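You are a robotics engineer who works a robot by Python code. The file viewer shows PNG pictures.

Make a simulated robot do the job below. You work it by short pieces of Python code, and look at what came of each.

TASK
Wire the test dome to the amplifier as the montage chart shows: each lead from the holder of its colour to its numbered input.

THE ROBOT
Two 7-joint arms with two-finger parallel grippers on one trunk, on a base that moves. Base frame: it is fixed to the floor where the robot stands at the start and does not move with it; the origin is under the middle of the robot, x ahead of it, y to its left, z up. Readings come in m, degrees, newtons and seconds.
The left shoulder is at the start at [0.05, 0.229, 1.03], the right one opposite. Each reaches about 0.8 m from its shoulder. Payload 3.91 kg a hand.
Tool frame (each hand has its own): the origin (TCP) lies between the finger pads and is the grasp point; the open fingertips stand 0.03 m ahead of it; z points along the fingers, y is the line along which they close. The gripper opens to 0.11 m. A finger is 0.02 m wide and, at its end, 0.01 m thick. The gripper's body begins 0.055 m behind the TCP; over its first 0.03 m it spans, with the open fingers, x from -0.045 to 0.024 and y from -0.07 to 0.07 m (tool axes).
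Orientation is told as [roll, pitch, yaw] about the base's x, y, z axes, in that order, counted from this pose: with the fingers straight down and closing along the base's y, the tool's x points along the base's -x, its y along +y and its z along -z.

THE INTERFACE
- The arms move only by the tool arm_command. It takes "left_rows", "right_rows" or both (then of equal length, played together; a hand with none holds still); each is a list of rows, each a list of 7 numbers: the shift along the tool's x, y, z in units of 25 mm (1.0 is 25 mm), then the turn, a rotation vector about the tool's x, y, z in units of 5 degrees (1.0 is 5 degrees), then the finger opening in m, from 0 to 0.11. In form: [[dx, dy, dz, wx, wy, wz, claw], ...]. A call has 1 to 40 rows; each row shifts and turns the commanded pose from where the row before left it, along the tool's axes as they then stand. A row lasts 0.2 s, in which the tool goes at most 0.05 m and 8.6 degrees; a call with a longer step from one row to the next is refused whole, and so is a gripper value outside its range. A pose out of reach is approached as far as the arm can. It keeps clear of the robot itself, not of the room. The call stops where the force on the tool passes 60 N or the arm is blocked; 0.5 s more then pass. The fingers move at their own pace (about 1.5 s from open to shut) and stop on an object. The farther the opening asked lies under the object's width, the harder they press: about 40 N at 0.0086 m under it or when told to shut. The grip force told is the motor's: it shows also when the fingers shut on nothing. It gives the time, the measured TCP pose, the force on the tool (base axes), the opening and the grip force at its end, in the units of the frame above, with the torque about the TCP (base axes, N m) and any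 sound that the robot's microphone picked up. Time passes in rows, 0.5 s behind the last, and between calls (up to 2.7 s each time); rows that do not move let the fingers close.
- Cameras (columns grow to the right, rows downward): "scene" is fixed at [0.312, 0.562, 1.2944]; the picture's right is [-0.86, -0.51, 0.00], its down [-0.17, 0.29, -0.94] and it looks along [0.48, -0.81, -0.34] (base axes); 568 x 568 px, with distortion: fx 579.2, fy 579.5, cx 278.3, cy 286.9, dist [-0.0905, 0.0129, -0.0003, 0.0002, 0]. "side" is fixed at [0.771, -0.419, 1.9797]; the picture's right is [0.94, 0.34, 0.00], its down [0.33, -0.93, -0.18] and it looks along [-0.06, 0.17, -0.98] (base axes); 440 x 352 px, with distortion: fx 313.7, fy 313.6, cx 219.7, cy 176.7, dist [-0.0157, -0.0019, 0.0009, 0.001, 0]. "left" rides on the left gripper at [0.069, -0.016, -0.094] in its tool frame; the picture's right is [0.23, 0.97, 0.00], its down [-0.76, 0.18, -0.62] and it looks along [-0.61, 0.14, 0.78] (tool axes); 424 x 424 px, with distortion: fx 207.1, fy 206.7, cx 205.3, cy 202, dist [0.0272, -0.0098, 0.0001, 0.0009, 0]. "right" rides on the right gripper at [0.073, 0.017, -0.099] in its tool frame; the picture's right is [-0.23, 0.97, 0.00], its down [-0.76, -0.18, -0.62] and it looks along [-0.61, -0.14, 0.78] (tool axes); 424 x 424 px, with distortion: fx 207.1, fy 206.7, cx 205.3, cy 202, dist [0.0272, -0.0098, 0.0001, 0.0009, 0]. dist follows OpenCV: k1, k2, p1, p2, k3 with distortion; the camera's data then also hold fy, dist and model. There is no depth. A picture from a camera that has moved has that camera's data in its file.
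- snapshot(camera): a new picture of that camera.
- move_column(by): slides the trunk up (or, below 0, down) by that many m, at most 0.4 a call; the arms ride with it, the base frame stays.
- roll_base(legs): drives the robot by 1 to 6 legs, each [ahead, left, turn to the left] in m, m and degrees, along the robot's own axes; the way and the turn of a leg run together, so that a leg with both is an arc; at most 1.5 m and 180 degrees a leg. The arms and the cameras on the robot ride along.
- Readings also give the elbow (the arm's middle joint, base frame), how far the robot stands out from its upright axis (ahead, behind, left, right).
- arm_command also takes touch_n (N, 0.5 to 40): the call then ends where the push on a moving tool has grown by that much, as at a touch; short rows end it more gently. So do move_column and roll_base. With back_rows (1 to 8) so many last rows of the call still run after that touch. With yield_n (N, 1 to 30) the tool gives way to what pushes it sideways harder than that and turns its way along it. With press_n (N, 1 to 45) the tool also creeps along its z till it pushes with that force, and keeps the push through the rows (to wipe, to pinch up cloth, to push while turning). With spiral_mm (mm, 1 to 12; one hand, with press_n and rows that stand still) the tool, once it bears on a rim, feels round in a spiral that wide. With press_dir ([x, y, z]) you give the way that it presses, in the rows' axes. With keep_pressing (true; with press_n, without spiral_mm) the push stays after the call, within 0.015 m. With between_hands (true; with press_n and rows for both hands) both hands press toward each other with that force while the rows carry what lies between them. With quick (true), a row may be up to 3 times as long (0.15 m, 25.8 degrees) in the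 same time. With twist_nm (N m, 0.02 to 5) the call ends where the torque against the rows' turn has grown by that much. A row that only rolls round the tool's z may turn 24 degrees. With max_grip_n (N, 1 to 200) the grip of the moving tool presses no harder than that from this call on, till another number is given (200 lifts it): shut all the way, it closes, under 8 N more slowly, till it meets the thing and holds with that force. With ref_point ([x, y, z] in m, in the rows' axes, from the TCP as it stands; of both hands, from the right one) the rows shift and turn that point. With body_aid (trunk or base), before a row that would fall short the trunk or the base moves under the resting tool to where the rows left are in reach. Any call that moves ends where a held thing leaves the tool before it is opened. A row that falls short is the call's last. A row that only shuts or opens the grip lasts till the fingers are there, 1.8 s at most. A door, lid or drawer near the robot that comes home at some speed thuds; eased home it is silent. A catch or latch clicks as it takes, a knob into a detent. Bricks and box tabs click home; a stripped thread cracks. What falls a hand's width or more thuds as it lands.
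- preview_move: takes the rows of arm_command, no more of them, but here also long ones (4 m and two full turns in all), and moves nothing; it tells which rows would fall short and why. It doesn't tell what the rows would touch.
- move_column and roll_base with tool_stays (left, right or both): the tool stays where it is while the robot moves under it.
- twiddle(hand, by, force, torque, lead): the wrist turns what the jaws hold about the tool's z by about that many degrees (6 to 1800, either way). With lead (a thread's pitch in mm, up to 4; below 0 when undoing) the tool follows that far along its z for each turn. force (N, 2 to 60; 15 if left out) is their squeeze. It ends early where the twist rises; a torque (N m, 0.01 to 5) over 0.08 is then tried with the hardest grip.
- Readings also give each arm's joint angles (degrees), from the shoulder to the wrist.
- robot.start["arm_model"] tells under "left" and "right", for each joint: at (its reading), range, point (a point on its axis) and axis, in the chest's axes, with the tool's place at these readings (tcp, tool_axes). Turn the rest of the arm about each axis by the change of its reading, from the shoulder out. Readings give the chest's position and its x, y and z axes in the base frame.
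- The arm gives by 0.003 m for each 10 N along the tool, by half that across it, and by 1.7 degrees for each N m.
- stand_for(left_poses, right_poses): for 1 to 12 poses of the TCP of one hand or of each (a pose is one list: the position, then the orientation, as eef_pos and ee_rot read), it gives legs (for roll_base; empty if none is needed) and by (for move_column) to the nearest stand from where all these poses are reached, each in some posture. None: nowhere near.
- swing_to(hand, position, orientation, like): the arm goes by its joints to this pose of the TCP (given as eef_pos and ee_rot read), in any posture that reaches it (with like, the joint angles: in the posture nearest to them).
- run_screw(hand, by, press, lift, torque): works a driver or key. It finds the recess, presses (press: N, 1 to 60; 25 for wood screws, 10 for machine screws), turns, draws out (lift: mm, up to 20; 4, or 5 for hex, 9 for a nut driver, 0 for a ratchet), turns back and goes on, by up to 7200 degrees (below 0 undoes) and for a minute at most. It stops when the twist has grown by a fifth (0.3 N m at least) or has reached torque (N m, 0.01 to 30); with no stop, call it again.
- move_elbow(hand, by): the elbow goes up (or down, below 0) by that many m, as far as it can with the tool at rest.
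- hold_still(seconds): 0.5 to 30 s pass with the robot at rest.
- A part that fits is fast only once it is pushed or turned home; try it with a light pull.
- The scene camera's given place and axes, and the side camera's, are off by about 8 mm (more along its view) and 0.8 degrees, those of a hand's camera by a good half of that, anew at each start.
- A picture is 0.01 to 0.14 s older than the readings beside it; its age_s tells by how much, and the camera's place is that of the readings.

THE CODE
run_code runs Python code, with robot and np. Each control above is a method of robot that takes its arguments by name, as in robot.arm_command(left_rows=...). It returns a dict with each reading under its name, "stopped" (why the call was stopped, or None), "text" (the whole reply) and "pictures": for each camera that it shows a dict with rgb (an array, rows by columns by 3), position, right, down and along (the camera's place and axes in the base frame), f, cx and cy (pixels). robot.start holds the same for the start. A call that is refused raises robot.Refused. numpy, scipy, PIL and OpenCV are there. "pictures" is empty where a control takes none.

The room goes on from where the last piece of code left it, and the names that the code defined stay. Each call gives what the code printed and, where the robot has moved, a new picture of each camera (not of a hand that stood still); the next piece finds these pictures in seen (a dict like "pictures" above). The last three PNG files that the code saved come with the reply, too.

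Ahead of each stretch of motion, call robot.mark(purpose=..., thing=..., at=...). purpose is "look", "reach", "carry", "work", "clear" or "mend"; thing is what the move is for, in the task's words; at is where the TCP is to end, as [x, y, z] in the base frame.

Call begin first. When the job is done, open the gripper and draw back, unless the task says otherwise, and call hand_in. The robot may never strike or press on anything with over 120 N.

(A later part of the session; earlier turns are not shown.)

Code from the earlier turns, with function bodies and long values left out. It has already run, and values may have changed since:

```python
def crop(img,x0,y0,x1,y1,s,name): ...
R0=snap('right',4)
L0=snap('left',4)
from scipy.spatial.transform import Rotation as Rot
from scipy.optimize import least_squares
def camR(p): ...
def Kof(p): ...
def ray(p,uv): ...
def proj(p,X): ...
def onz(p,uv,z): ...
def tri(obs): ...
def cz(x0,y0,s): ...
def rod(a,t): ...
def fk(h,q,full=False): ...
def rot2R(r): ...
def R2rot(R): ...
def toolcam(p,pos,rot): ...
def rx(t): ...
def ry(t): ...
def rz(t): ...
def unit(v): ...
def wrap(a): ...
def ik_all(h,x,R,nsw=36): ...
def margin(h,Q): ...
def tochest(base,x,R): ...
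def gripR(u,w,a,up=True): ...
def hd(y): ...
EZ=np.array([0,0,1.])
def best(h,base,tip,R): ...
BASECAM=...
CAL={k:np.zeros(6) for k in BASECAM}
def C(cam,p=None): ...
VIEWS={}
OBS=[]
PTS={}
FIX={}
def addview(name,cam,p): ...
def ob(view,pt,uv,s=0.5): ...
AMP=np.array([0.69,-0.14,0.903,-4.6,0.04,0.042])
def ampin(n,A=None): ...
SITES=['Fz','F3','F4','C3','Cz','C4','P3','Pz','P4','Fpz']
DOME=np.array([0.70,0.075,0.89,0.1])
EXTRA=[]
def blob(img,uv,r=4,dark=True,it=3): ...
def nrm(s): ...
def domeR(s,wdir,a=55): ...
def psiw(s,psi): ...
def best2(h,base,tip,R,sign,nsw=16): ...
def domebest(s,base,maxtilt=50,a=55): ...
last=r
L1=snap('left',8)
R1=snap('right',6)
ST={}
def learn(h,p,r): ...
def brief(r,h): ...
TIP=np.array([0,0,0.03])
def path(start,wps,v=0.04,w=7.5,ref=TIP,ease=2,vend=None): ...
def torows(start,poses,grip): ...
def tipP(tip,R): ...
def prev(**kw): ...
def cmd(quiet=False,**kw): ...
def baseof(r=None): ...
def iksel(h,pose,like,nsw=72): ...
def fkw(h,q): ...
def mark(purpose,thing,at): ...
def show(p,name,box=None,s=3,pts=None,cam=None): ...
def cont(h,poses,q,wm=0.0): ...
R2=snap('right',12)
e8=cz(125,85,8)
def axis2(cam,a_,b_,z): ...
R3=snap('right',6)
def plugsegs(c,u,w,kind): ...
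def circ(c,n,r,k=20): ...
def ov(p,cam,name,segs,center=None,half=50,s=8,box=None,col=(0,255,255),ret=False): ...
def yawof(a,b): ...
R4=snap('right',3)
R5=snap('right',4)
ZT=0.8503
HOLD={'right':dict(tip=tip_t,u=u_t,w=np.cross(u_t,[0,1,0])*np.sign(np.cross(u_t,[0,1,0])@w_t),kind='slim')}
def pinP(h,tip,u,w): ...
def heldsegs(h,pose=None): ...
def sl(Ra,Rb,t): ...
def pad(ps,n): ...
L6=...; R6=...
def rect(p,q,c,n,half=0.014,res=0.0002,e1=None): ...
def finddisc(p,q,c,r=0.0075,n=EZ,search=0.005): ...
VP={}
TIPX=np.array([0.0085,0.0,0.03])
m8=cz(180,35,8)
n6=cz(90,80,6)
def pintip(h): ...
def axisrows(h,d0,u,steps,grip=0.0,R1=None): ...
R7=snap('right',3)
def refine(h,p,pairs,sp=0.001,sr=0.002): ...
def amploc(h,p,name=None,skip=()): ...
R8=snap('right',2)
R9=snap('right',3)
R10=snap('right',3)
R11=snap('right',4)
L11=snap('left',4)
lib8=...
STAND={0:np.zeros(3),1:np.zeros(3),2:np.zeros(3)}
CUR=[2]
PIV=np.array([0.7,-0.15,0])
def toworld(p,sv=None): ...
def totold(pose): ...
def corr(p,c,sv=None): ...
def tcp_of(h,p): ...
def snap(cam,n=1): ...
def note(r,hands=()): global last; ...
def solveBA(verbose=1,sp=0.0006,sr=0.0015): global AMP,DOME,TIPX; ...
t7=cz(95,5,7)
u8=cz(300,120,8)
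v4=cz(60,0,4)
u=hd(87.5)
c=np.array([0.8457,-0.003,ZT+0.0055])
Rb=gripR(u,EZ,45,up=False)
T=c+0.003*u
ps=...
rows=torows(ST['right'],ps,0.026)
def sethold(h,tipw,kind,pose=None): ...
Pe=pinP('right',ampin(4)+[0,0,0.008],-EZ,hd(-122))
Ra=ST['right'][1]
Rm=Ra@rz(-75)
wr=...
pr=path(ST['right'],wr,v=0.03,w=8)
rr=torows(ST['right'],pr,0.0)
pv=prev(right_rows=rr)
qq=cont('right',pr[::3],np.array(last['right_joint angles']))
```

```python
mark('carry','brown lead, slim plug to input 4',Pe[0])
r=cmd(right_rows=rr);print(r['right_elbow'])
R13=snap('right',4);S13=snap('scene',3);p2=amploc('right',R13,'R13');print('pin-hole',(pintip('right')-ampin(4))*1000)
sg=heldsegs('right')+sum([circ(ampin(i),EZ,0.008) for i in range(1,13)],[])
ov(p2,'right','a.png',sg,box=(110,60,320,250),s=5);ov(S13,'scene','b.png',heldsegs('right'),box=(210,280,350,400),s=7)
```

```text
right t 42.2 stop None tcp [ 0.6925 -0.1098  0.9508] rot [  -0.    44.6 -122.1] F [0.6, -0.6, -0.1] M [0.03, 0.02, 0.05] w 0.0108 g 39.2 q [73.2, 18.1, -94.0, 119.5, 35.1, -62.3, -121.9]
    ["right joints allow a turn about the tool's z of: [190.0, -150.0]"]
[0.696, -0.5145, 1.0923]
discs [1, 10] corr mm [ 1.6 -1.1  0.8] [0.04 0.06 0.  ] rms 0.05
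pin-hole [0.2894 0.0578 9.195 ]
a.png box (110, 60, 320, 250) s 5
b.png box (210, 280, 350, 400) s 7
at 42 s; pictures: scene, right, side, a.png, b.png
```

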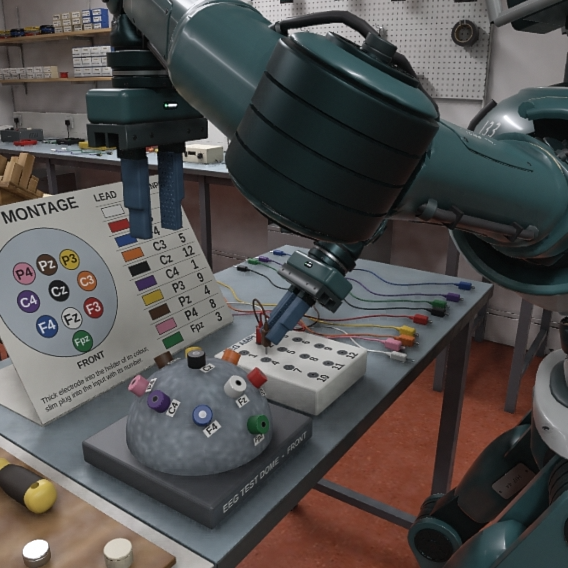

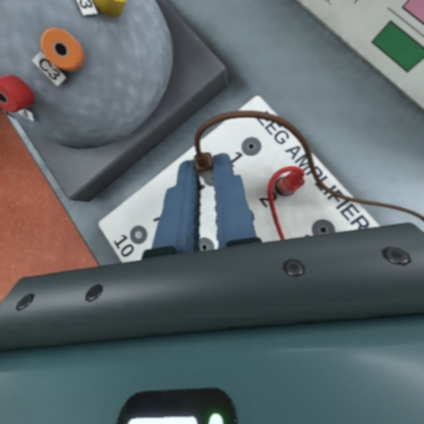

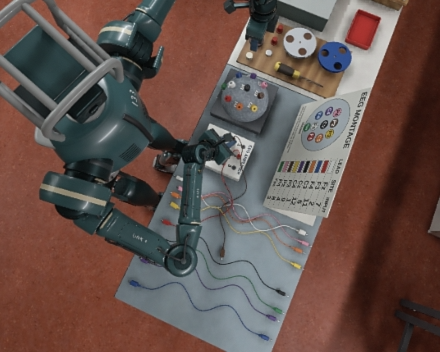

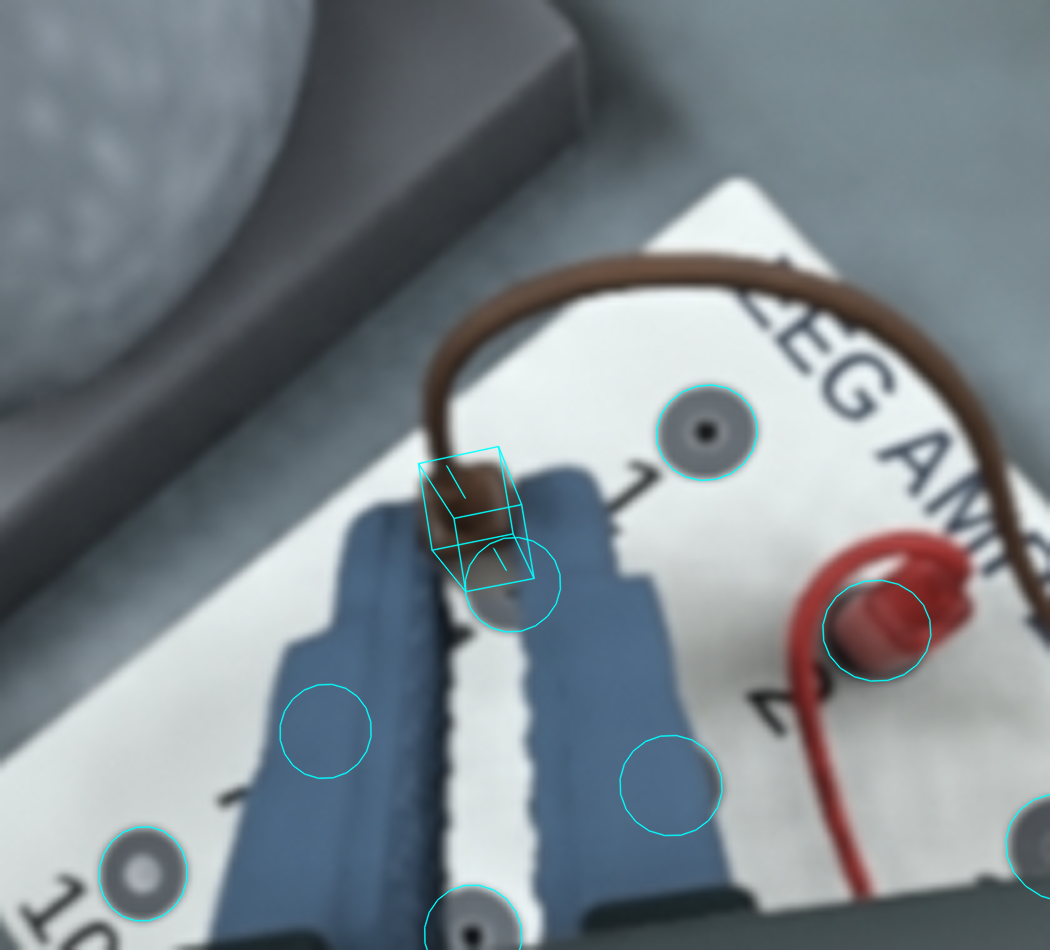

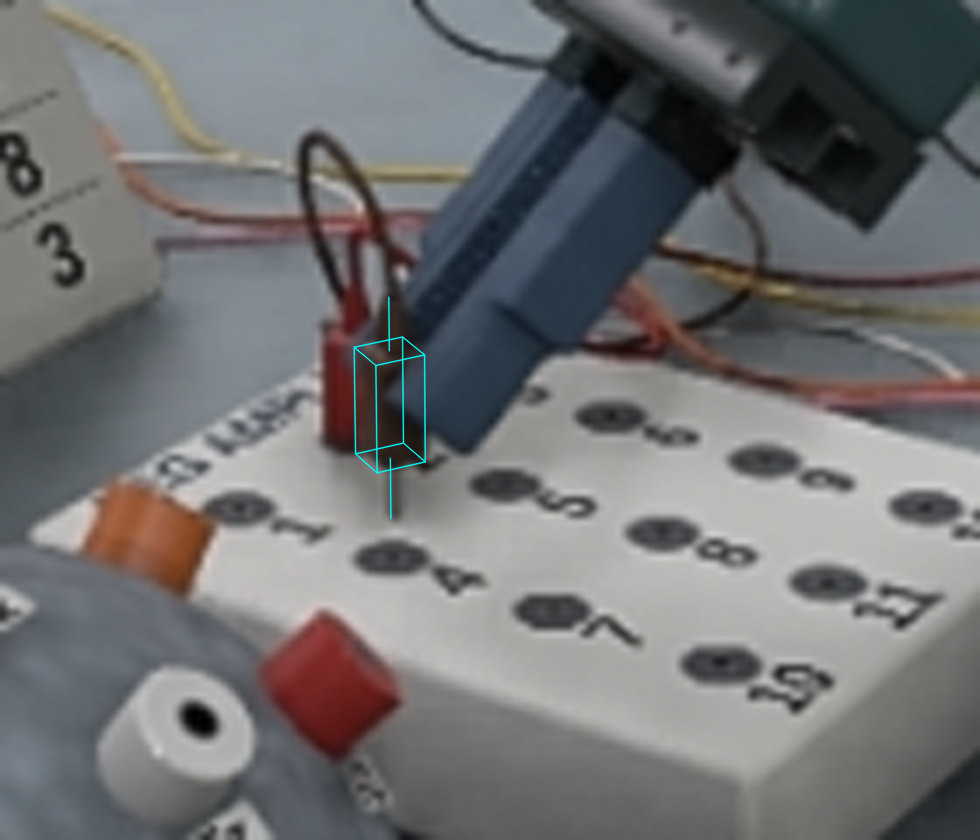

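```python
def press(h,n=15,sp=3):
    return cmd(**{h+'_rows':[[0,0,0,0,0,0,0.0]]*2},press_n=n,spiral_mm=sp,press_dir=HOLD[h]['u'].tolist())
mark('work','brown lead, slim plug into input 4',ST['right'][0]-[0,0,0.023])
r=press('right')
R14=snap('right',3);S14=snap('scene',3);p2=amploc('right',R14,'R14');print('pin-hole',(pintip('right')-ampin(4))*1000)
show(S14,'b.png',(210,280,350,400),7)
```

```text
right t 46.6 stop stopped in row 2 (right hand): it sank and bears again, or is held from two sides; the commanded pose is now the measured one tcp [ 0.6908 -0.1109  0.9266] rot [   0.2   47.5 -122.8] F [-1.7, -1.3, 3.8] M [-0.04, 0.04, -0.01] w 0.0107 g 39.7 q [69.0, 19.1, -96.2, 119.0, 26.4, -60.0, -119.5]
    ["right joints allow a turn about the tool's z of: [170.0, -150.0]", 'the right tool went since the first touch: [-0.0012, -0.0012, -0.0065]', 'heard: snap', 'stopped in row 2 (right hand): it sank and bears again, or is held from two sides; the commanded pose is now the measured one']
discs [1, 10] corr mm [ 2.2 -2.   0.2] [ 0.06  0.07 -0.02] rms 0.04
pin-hole [  1.1857   0.8031 -13.0193]
at 47 s; pictures: scene, right, side, b.png
```

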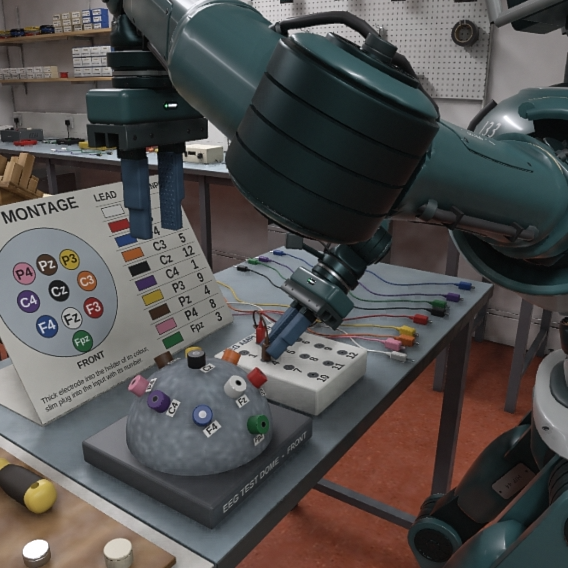

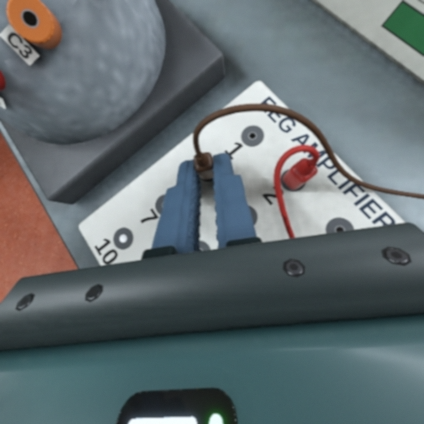

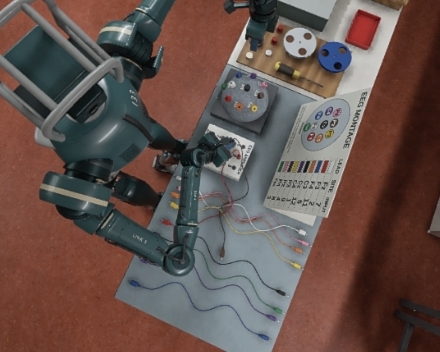

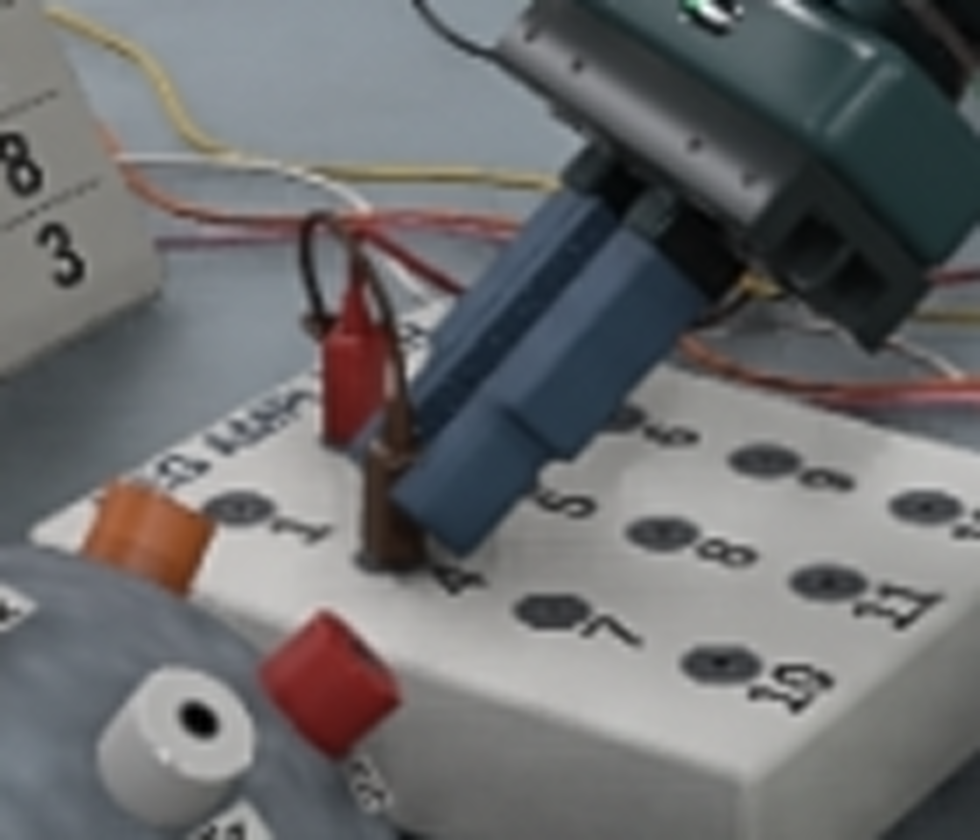

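```python
def release(h,thing,width,back=0.05,extra=(0,0,0.012)):
    x,R=ST[h]
    ps=[(x,R)]+path((x,R),[(x-R[:,2]*back*0.4+np.array(extra)*0.15,R),(x-R[:,2]*back+np.array(extra),R)],v=0.018,ease=1)
    mark('clear',thing,ps[-1][0]);return cmd(**{h+'_rows':torows((x,R),ps,width)})
dd=solveBA(0);print(STAND[2]*1000)
ST['right']=tcp_of('right',R14)
r=release('right','brown lead, slim plug',0.026)
cw=PTS['whiteF'].copy();print(cw)
Rw=gripR(hd(20),EZ,55);Ra=ST['right'][1]
Pg=tipP(cw-0.012*hd(20)+[0,0,0.034],Rw)
ps=path(ST['right'],[tipP([0.74,-0.22,1.02],sl(Ra,Rw,0.3)),tipP([0.86,-0.37,1.0],sl(Ra,Rw,0.9)),tipP([0.98,-0.34,0.93],Rw),Pg],v=0.04)
rows=torows(ST['right'],ps,0.036);pv=prev(right_rows=rows)
# clearance of hand corners to the chart's right edge
def handpts(pose):
    x,R=pose;P=[[a,b,c_] for a in(-0.024,0.024) for b in(-0.058,0.058) for c_ in(-0.055,-0.08,-0.105)]+[[a,b,c_] for a in(-0.03,0.03) for b in(-0.04,0.04) for c_ in(-0.14,-0.19)]+[[0.085,b,-0.11] for b in(-0.035,0.035)]+[[-0.045,b,c_] for b in(-0.013,0.013) for c_ in(-0.06,-0.11)]+[[a,b,0.03] for a in(-.01,.01) for b in(-.028,.028)]
    return x+np.array(P)@R.T
def chartgap(pose):
    P=handpts(pose);A=np.array([0.885,-0.262,0.85]);e1=unit([0.155,-0.006,0.268]);e2=unit([0.035,1,0]);d=P-A
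    s=np.clip(d@e1,0,0.315);t=np.clip(d@e2,0,0.42);return np.linalg.norm(d-s[:,None]*e1-t[:,None]*e2,axis=1).min()
print([round(chartgap(p),3) for p in ps],chartgap(tipP(cw+[0,0,0.002],Rw)))
```

```text
[-0.3245 -0.5787  1.4324]
right t 48.5 stop None tcp [ 0.6737 -0.1411  0.9732] rot [   0.2   47.5 -122.6] F [-0.1, -0.6, 0.0] M [0.03, -0.02, -0.01] w 0.0257 g 0.0 q [73.5, 24.0, -93.3, 129.6, 31.4, -65.4, -118.2]
    ["right joints allow a turn about the tool's z of: [200.0, -160.0]"]
[ 1.0438 -0.3062  0.8583]
preview: every row is in reach
[np.float64(0.208), np.float64(0.209), np.float64(0.208), np.float64(0.2), np.float64(0.183), np.float64(0.169), np.float64(0.162), np.float64(0.161), np.float64(0.143), np.float64(0.112), np.float64(0.082), np.float64(0.06), np.float64(0.057), np.float64(0.037), np.float64(0.016), np.float64(0.014)] 0.017877565022121514
at 49 s; pictures: scene, right, side
```

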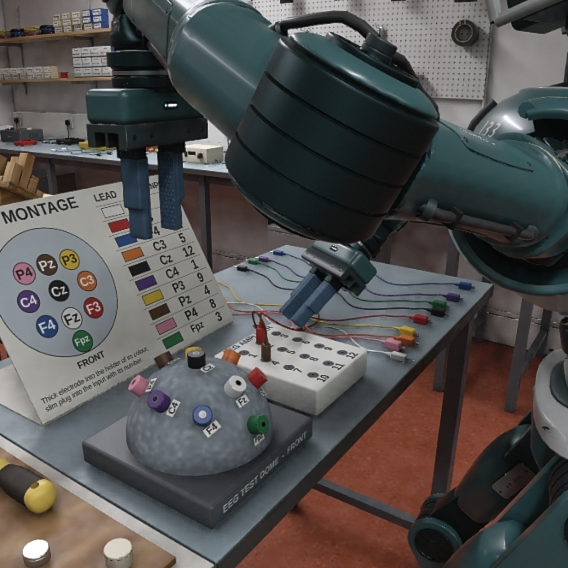

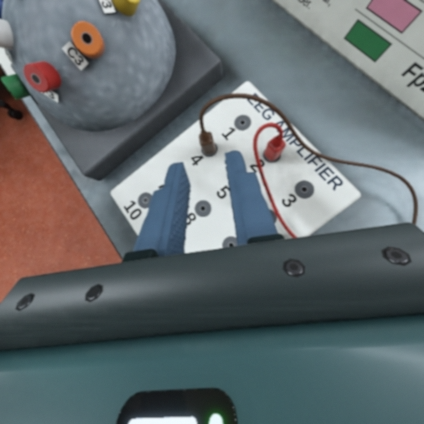

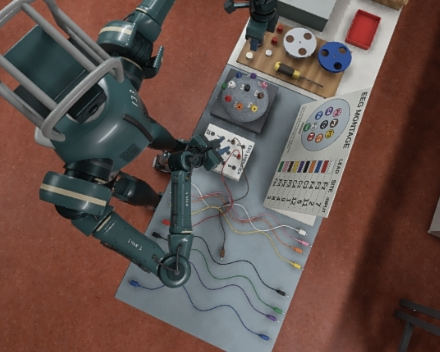

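```python
Rw=gripR(hd(23),EZ,55)
Pg=tipP(cw-0.010*hd(23)+[0,-0.002,0.03],Rw)
ps=path(ST['right'],[tipP([0.74,-0.22,1.02],sl(Ra,Rw,0.3)),tipP([0.86,-0.37,1.0],sl(Ra,Rw,0.9)),tipP([0.98,-0.345,0.93],Rw),Pg],v=0.04)
rows=torows(ST['right'],ps,0.034);pv=prev(right_rows=rows);print(min(chartgap(p) for p in ps))
mark('reach','white lead, electrode lying over pink and orange',Pg[0])
r=cmd(right_rows=rows)
R15=snap('right',3);D15=snap('side',3)
sg=plugsegs(cw,hd(-5),EZ,'thick')+plugsegs(PTS['pinkF'],hd(-4),EZ,'slim')
ov(R15,'right','a.png',sg,box=(110,90,330,260),s=5);show(D15,'b.png',(240,180,340,290),8)
```

```text
preview: every row is in reach
0.0199853090176571
right t 52.2 stop None tcp [ 1.0127 -0.325   0.904 ] rot [  -0.    55.1 -156.8] F [-0.1, -0.3, 0.2] M [0.0, 0.0, 0.0] w 0.0338 g 0.0 q [69.3, 33.0, -87.9, 75.8, 33.1, -31.8, -127.0]
    ["right joints allow a turn about the tool's z of: [300.0, -120.0]"]
a.png box (110, 90, 330, 260) s 5
at 52 s; pictures: scene, right, side, a.png, b.png
```

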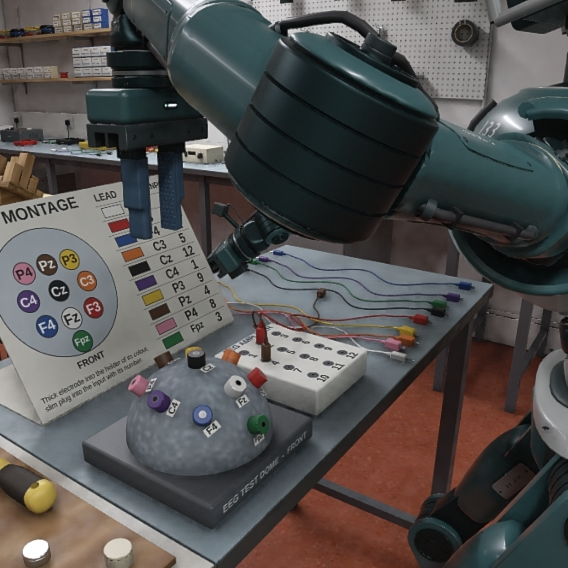

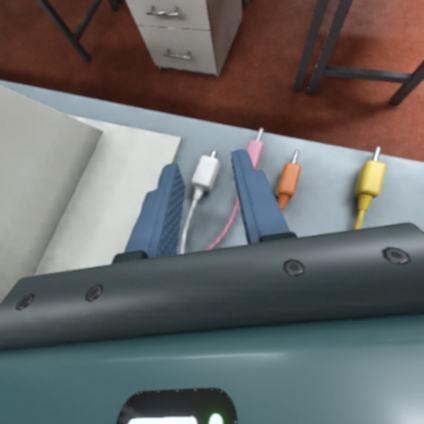

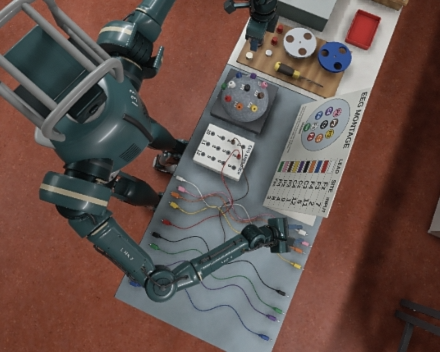

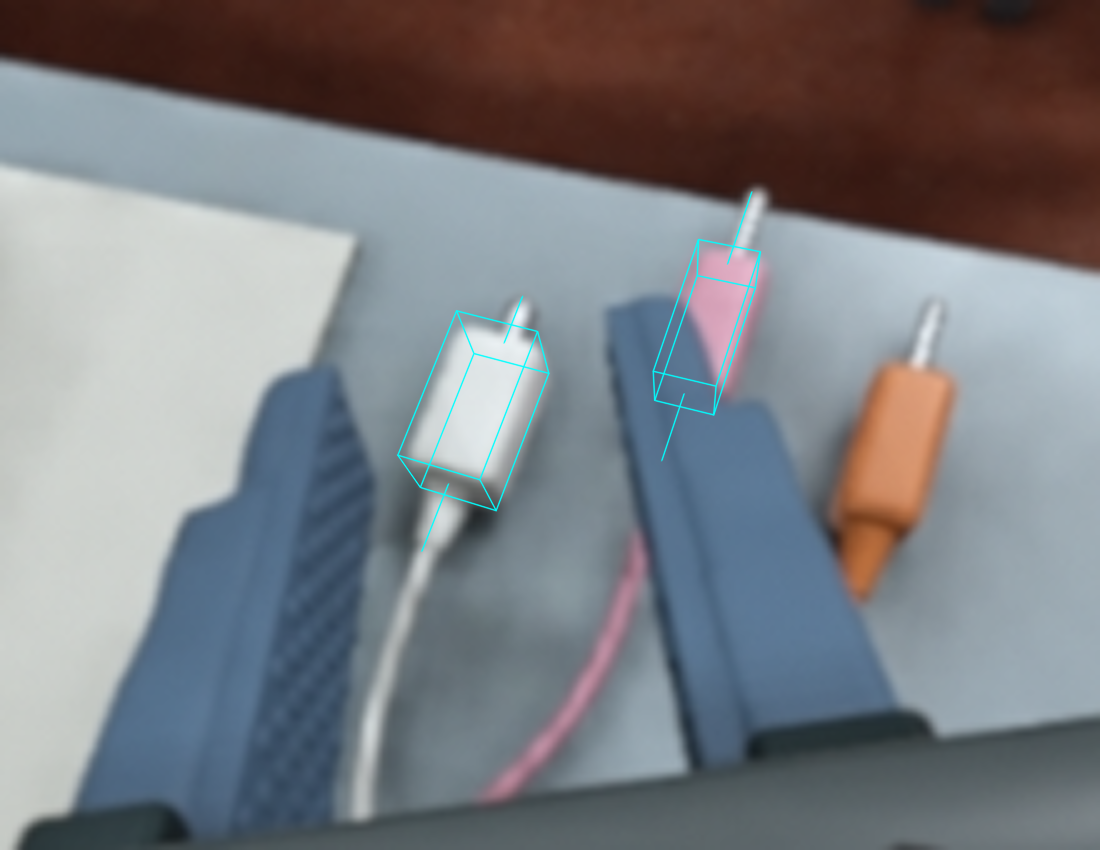

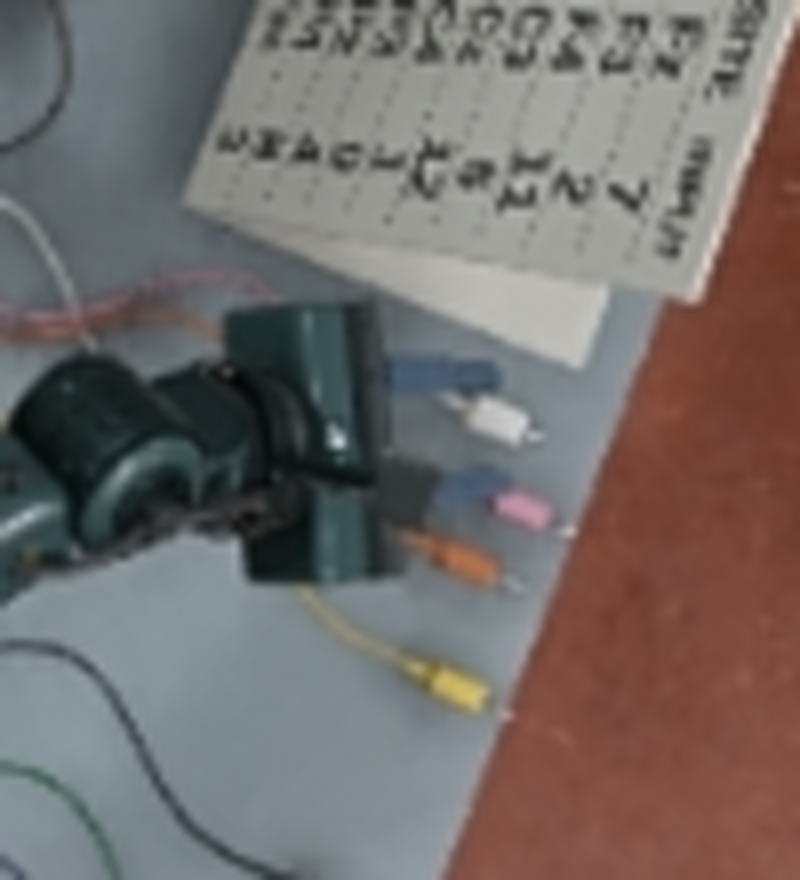

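```python
cr=C('right',R2)
W=np.array([onz(cr,e8(*p),ZT+0.002) for p in [(205,1385),(280,1260),(340,1185),(400,1085),(428,980),(395,880),(290,775),(185,688),(135,630),(116,550),(112,465)]]);print(W[:,:2],np.cumsum(np.linalg.norm(np.diff(W,axis=0),axis=1)))
Y=np.array([onz(cr,e8(*p),ZT+0.002) for p in [(722,1310),(660,1160),(520,1020),(425,905),(415,780),(500,630),(610,450),(628,320)]]);print(Y[:,:2])
u=hd(23);T=cw+0.001*u+0.002*np.cross(EZ,u);T[2]=ZT+0.0105
ps=path(ST['right'],[tipP(T+[-0.002,-0.001,0.008],Rw)],v=0.012,ease=1)+[tipP(T+[0,0,0.003],Rw),tipP(T,Rw)]
mark('reach','white lead, electrode lying over pink and orange',ps[-1][0])
r=cmd(right_rows=torows(ST['right'],ps,0.034)+[[0,0,0,0,0,0,0.0]]*2);x,R=ST['right'];print('tip-T',(x+R@TIP-T)*1000)
R16=snap('right',3);show(R16,'a.png',(140,110,280,250),6)
```

```text
[[ 0.8268 -0.2976]
 [ 0.8459 -0.3148]
 [ 0.857  -0.3282]
 [ 0.8729 -0.3426]
 [ 0.8917 -0.3513]
 [ 0.9133 -0.3481]
 [ 0.9409 -0.3303]
 [ 0.9662 -0.3109]
 [ 0.9826 -0.3017]
 [ 1.0027 -0.2997]
 [ 1.0236 -0.3011]] [0.0257 0.0431 0.0646 0.0853 0.1071 0.1399 0.1718 0.1906 0.2108 0.2317]
[[ 0.8197 -0.3934]
 [ 0.8479 -0.388 ]
 [ 0.8797 -0.3674]
 [ 0.9067 -0.3532]
 [ 0.9328 -0.3555]
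 [ 0.9599 -0.378 ]
 [ 0.993  -0.4076]
 [ 1.0218 -0.4172]]
right t 54.4 stop None tcp [ 1.0208 -0.3115  0.8764] rot [  -0.    55.1 -157.4] F [-0.4, -0.1, -0.1] M [-0.03, 0.0, 0.0] w 0.0138 g 39.8 q [66.9, 28.5, -87.7, 69.2, 30.2, -29.5, -125.6]
    ["right joints allow a turn about the tool's z of: [290.0, -120.0]"]
tip-T [-0.4359  1.998  -1.5858]
at 54 s; pictures: scene, right, side, a.png
```

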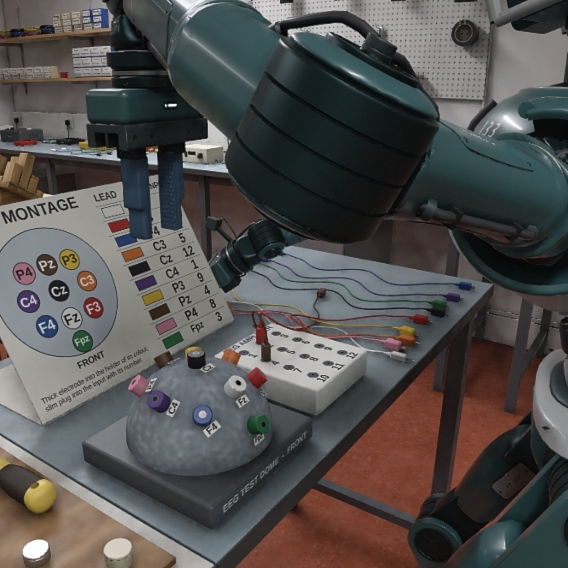

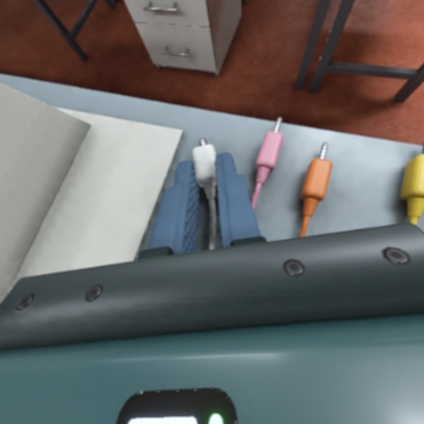

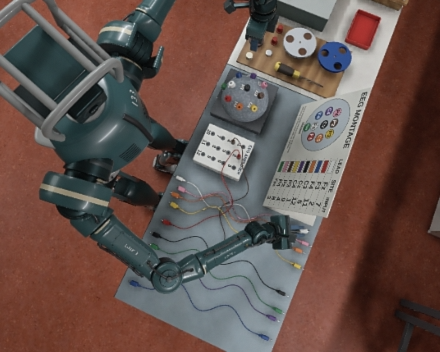

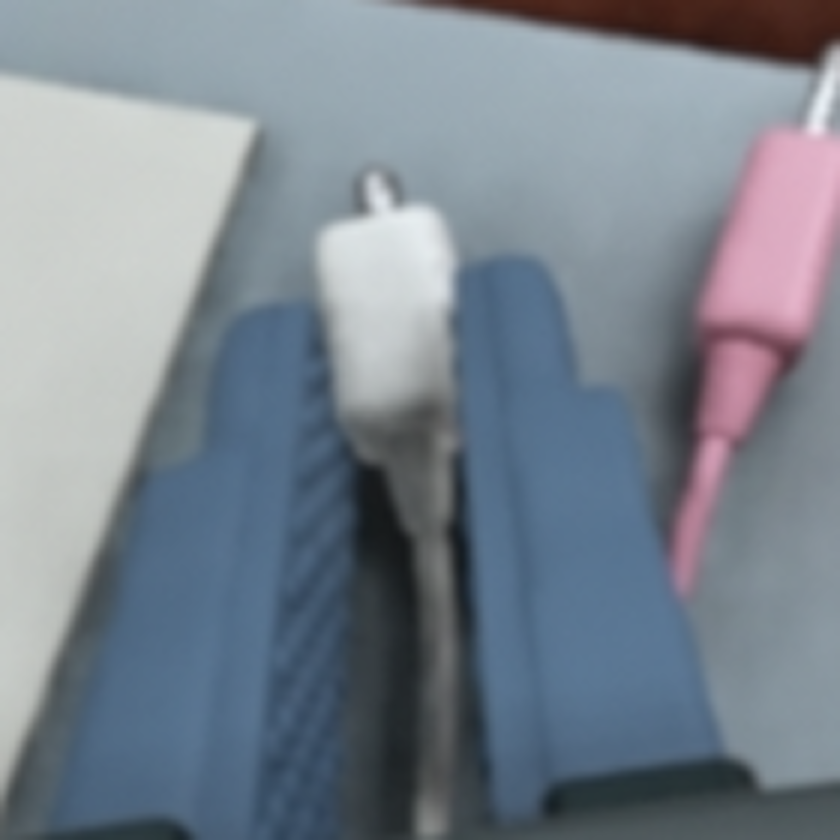

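```python
x,R=ST['right'];T0=x+R@TIP
Re=gripR(hd(-30),EZ,55);Te=np.array([1.018,-0.459,ZT+0.0098])
ps=path(ST['right'],[tipP(T0+[-0.003,-0.008,0.028],R),tipP([1.04,-0.37,0.905],gripR(hd(0),EZ,55)),tipP([1.024,-0.44,0.89],gripR(hd(-25),EZ,55)),tipP(Te+[0,0,0.006],Re)],v=0.025)+[tipP(Te+[0,0,0.002],Re),tipP(Te,Re)]
rows=torows(ST['right'],ps,0.0);pv=prev(right_rows=rows);print(min(chartgap(p) for p in ps))
if 'every row' in pv['text']:
    mark('carry','white lead, electrode off pink and orange',ps[-1][0])
    r=cmd(right_rows=rows);x,R=ST['right'];print('tip-T',(x+R@TIP-Te)*1000)
    R17=snap('right',3);D17=snap('side',3);show(R17,'a.png',(0,60,330,330),3);show(D17,'b.png',(200,170,340,300),7)
```

```text
preview: every row is in reach
0.01596225597275643
right t 57.2 stop None tcp [ 0.9971 -0.4477  0.8796] rot [  0.3  54.9 150.1] F [0.4, -0.1, 0.4] M [-0.01, -0.02, -0.01] w 0.0138 g 40.0 q [61.8, 29.6, -79.7, 73.8, 11.5, -75.0, -87.6]
    ["right joints allow a turn about the tool's z of: [320.0, -120.0]"]
tip-T [ 0.3342 -1.0298  2.1891]
at 57 s; pictures: scene, right, side, a.png, b.png
```

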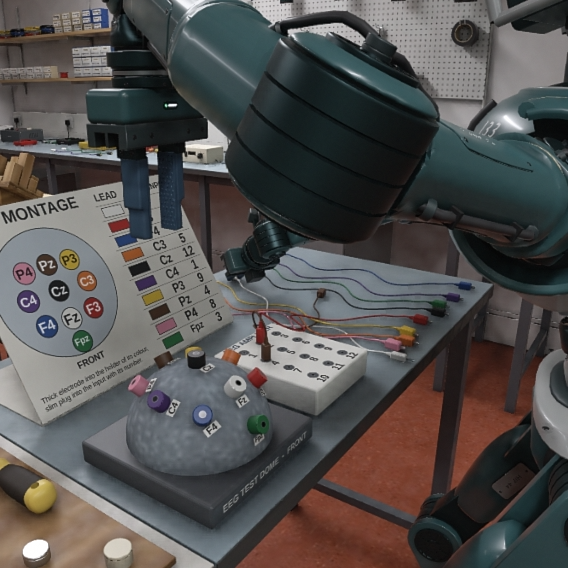

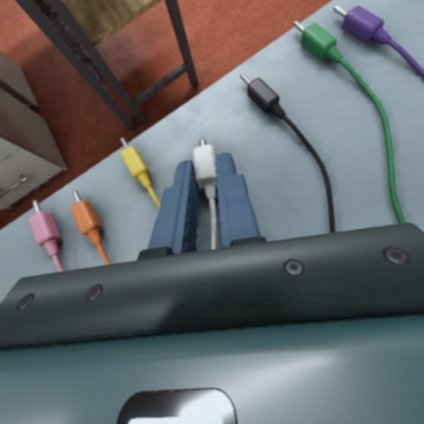

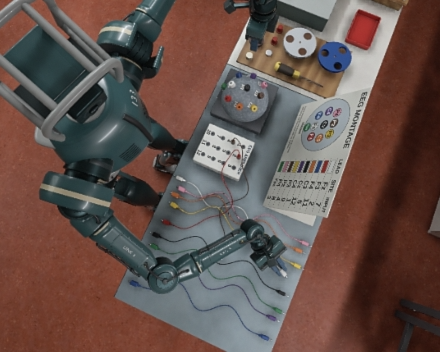

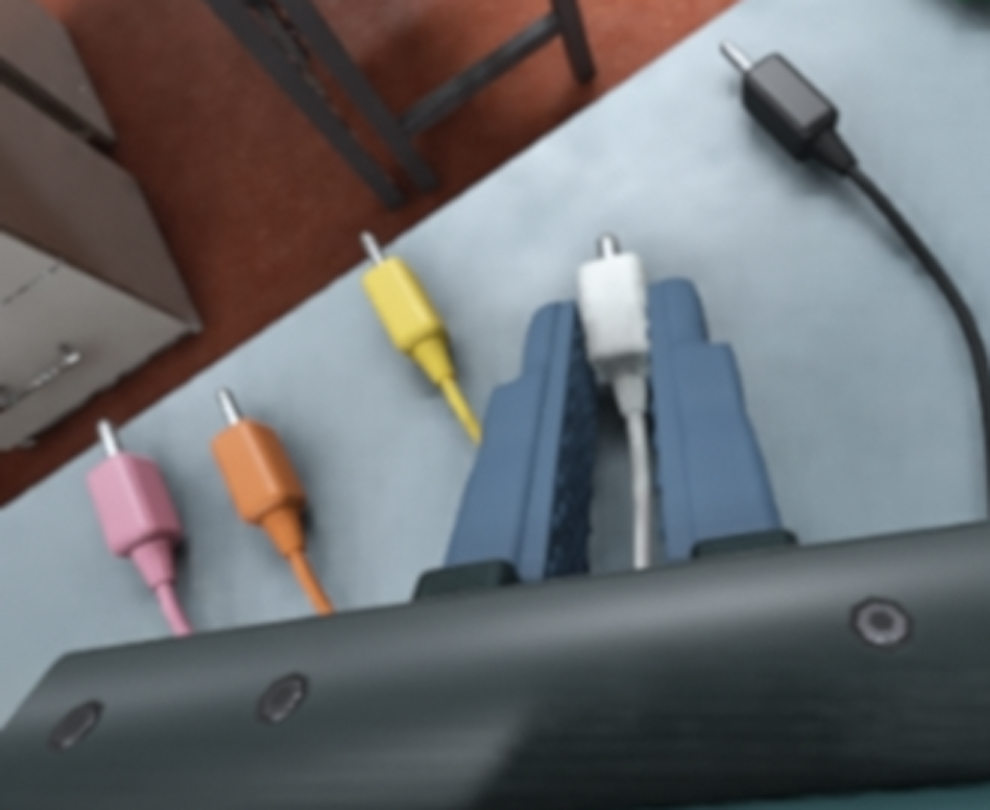

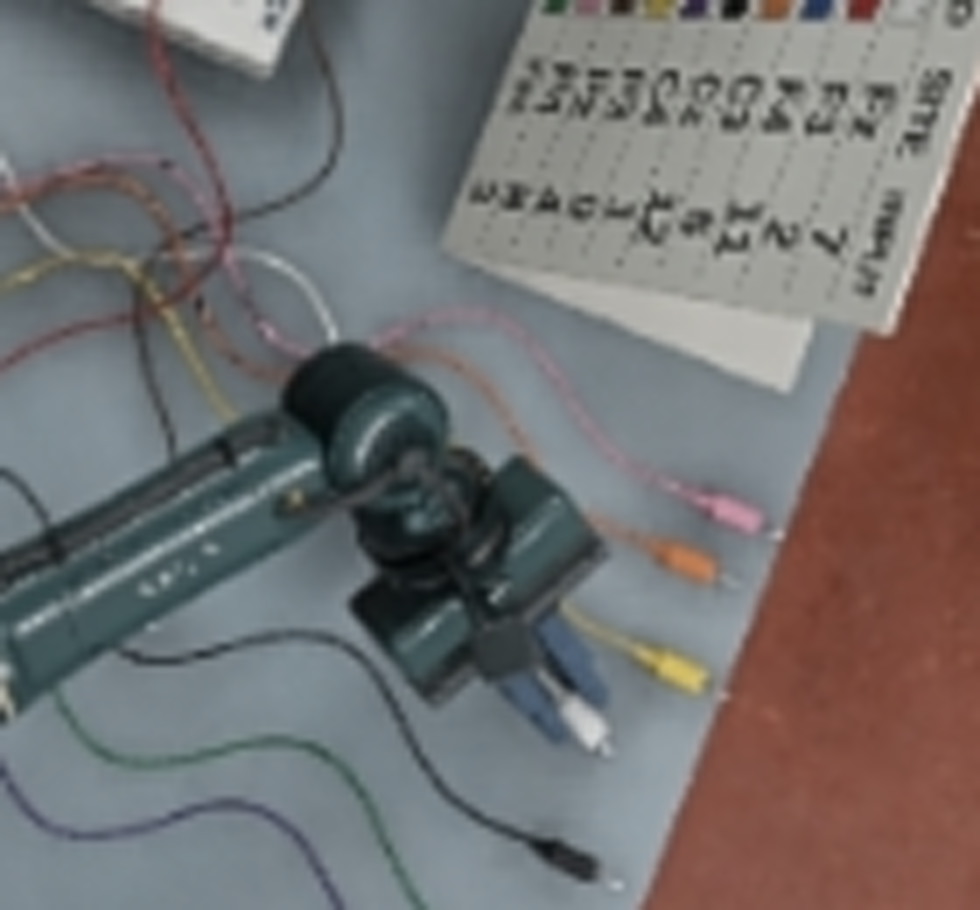

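```python
x,R=ST['right'];x1=x+[0,0,-0.0018]
Rk=gripR(hd(-8),EZ,55)
ps=path((x1,R),[(x1+[-0.004,0.002,0.03],R),tipP([0.99,-0.50,0.98],Rk)],v=0.035,ease=1)
mark('clear','white lead, electrode',ps[-1][0])
r=cmd(right_rows=torows((x,R),[(x1,R),(x1,R)]+ps,[0.0,0.028]+[0.028]*len(ps)))
b0=baseof();d=rz(-b0[2])@np.array([-0.005,-0.135,0])
mark('reach','red lead, electrode',ST['left'][0]+[0,-0.135,0])
CUR[0]=3;STAND[3]=STAND[2].copy()
r=note(robot.roll_base(legs=[[float(d[0]),float(d[1]),0]]),('left','right'));brief(r,'left');print(baseof())
L18=snap('left',4);R18=snap('right',4)
amploc('left',L18,'L18')
ov(R18,'right','a.png',plugsegs(PTS['blueF'],hd(-5),EZ,'slim')+plugsegs(PTS['greenF'],hd(-5),EZ,'slim'),box=(0,60,330,280),s=4)
```

```text
right t 59.5 stop None tcp [ 0.9655 -0.4961  0.9984] rot [  0.1  55.3 172.3] F [-0.8, -0.1, -0.3] M [0.0, 0.01, 0.03] w 0.028 g 0.1 q [68.5, 55.1, -75.0, 101.0, 27.1, -63.1, -110.0]
    ["right joints allow a turn about the tool's z of: [360.0, -100.0]"]
left t 61.6 stop None tcp [0.6764 0.0123 1.1716] rot [ 0.3 -0.2  0.1] F [-0.1, 0.5, 0.0] M [0.0, -0.03, 0.01] w 0.0325 g 0.0 q [127.5, 69.9, -100.7, 106.0, -70.7, 109.8, -146.3]
(0.3246, -0.3734, 4.8, 1.18)
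discs [1, 3, 5, 6, 7, 8, 9, 10, 11, 12] corr mm [-0.3 -0.1  0.1] [-0.   -0.01 -0.02] rms 0.07
a.png box (0, 60, 330, 280) s 4
at 62 s; pictures: scene, right, left, side, a.png
```

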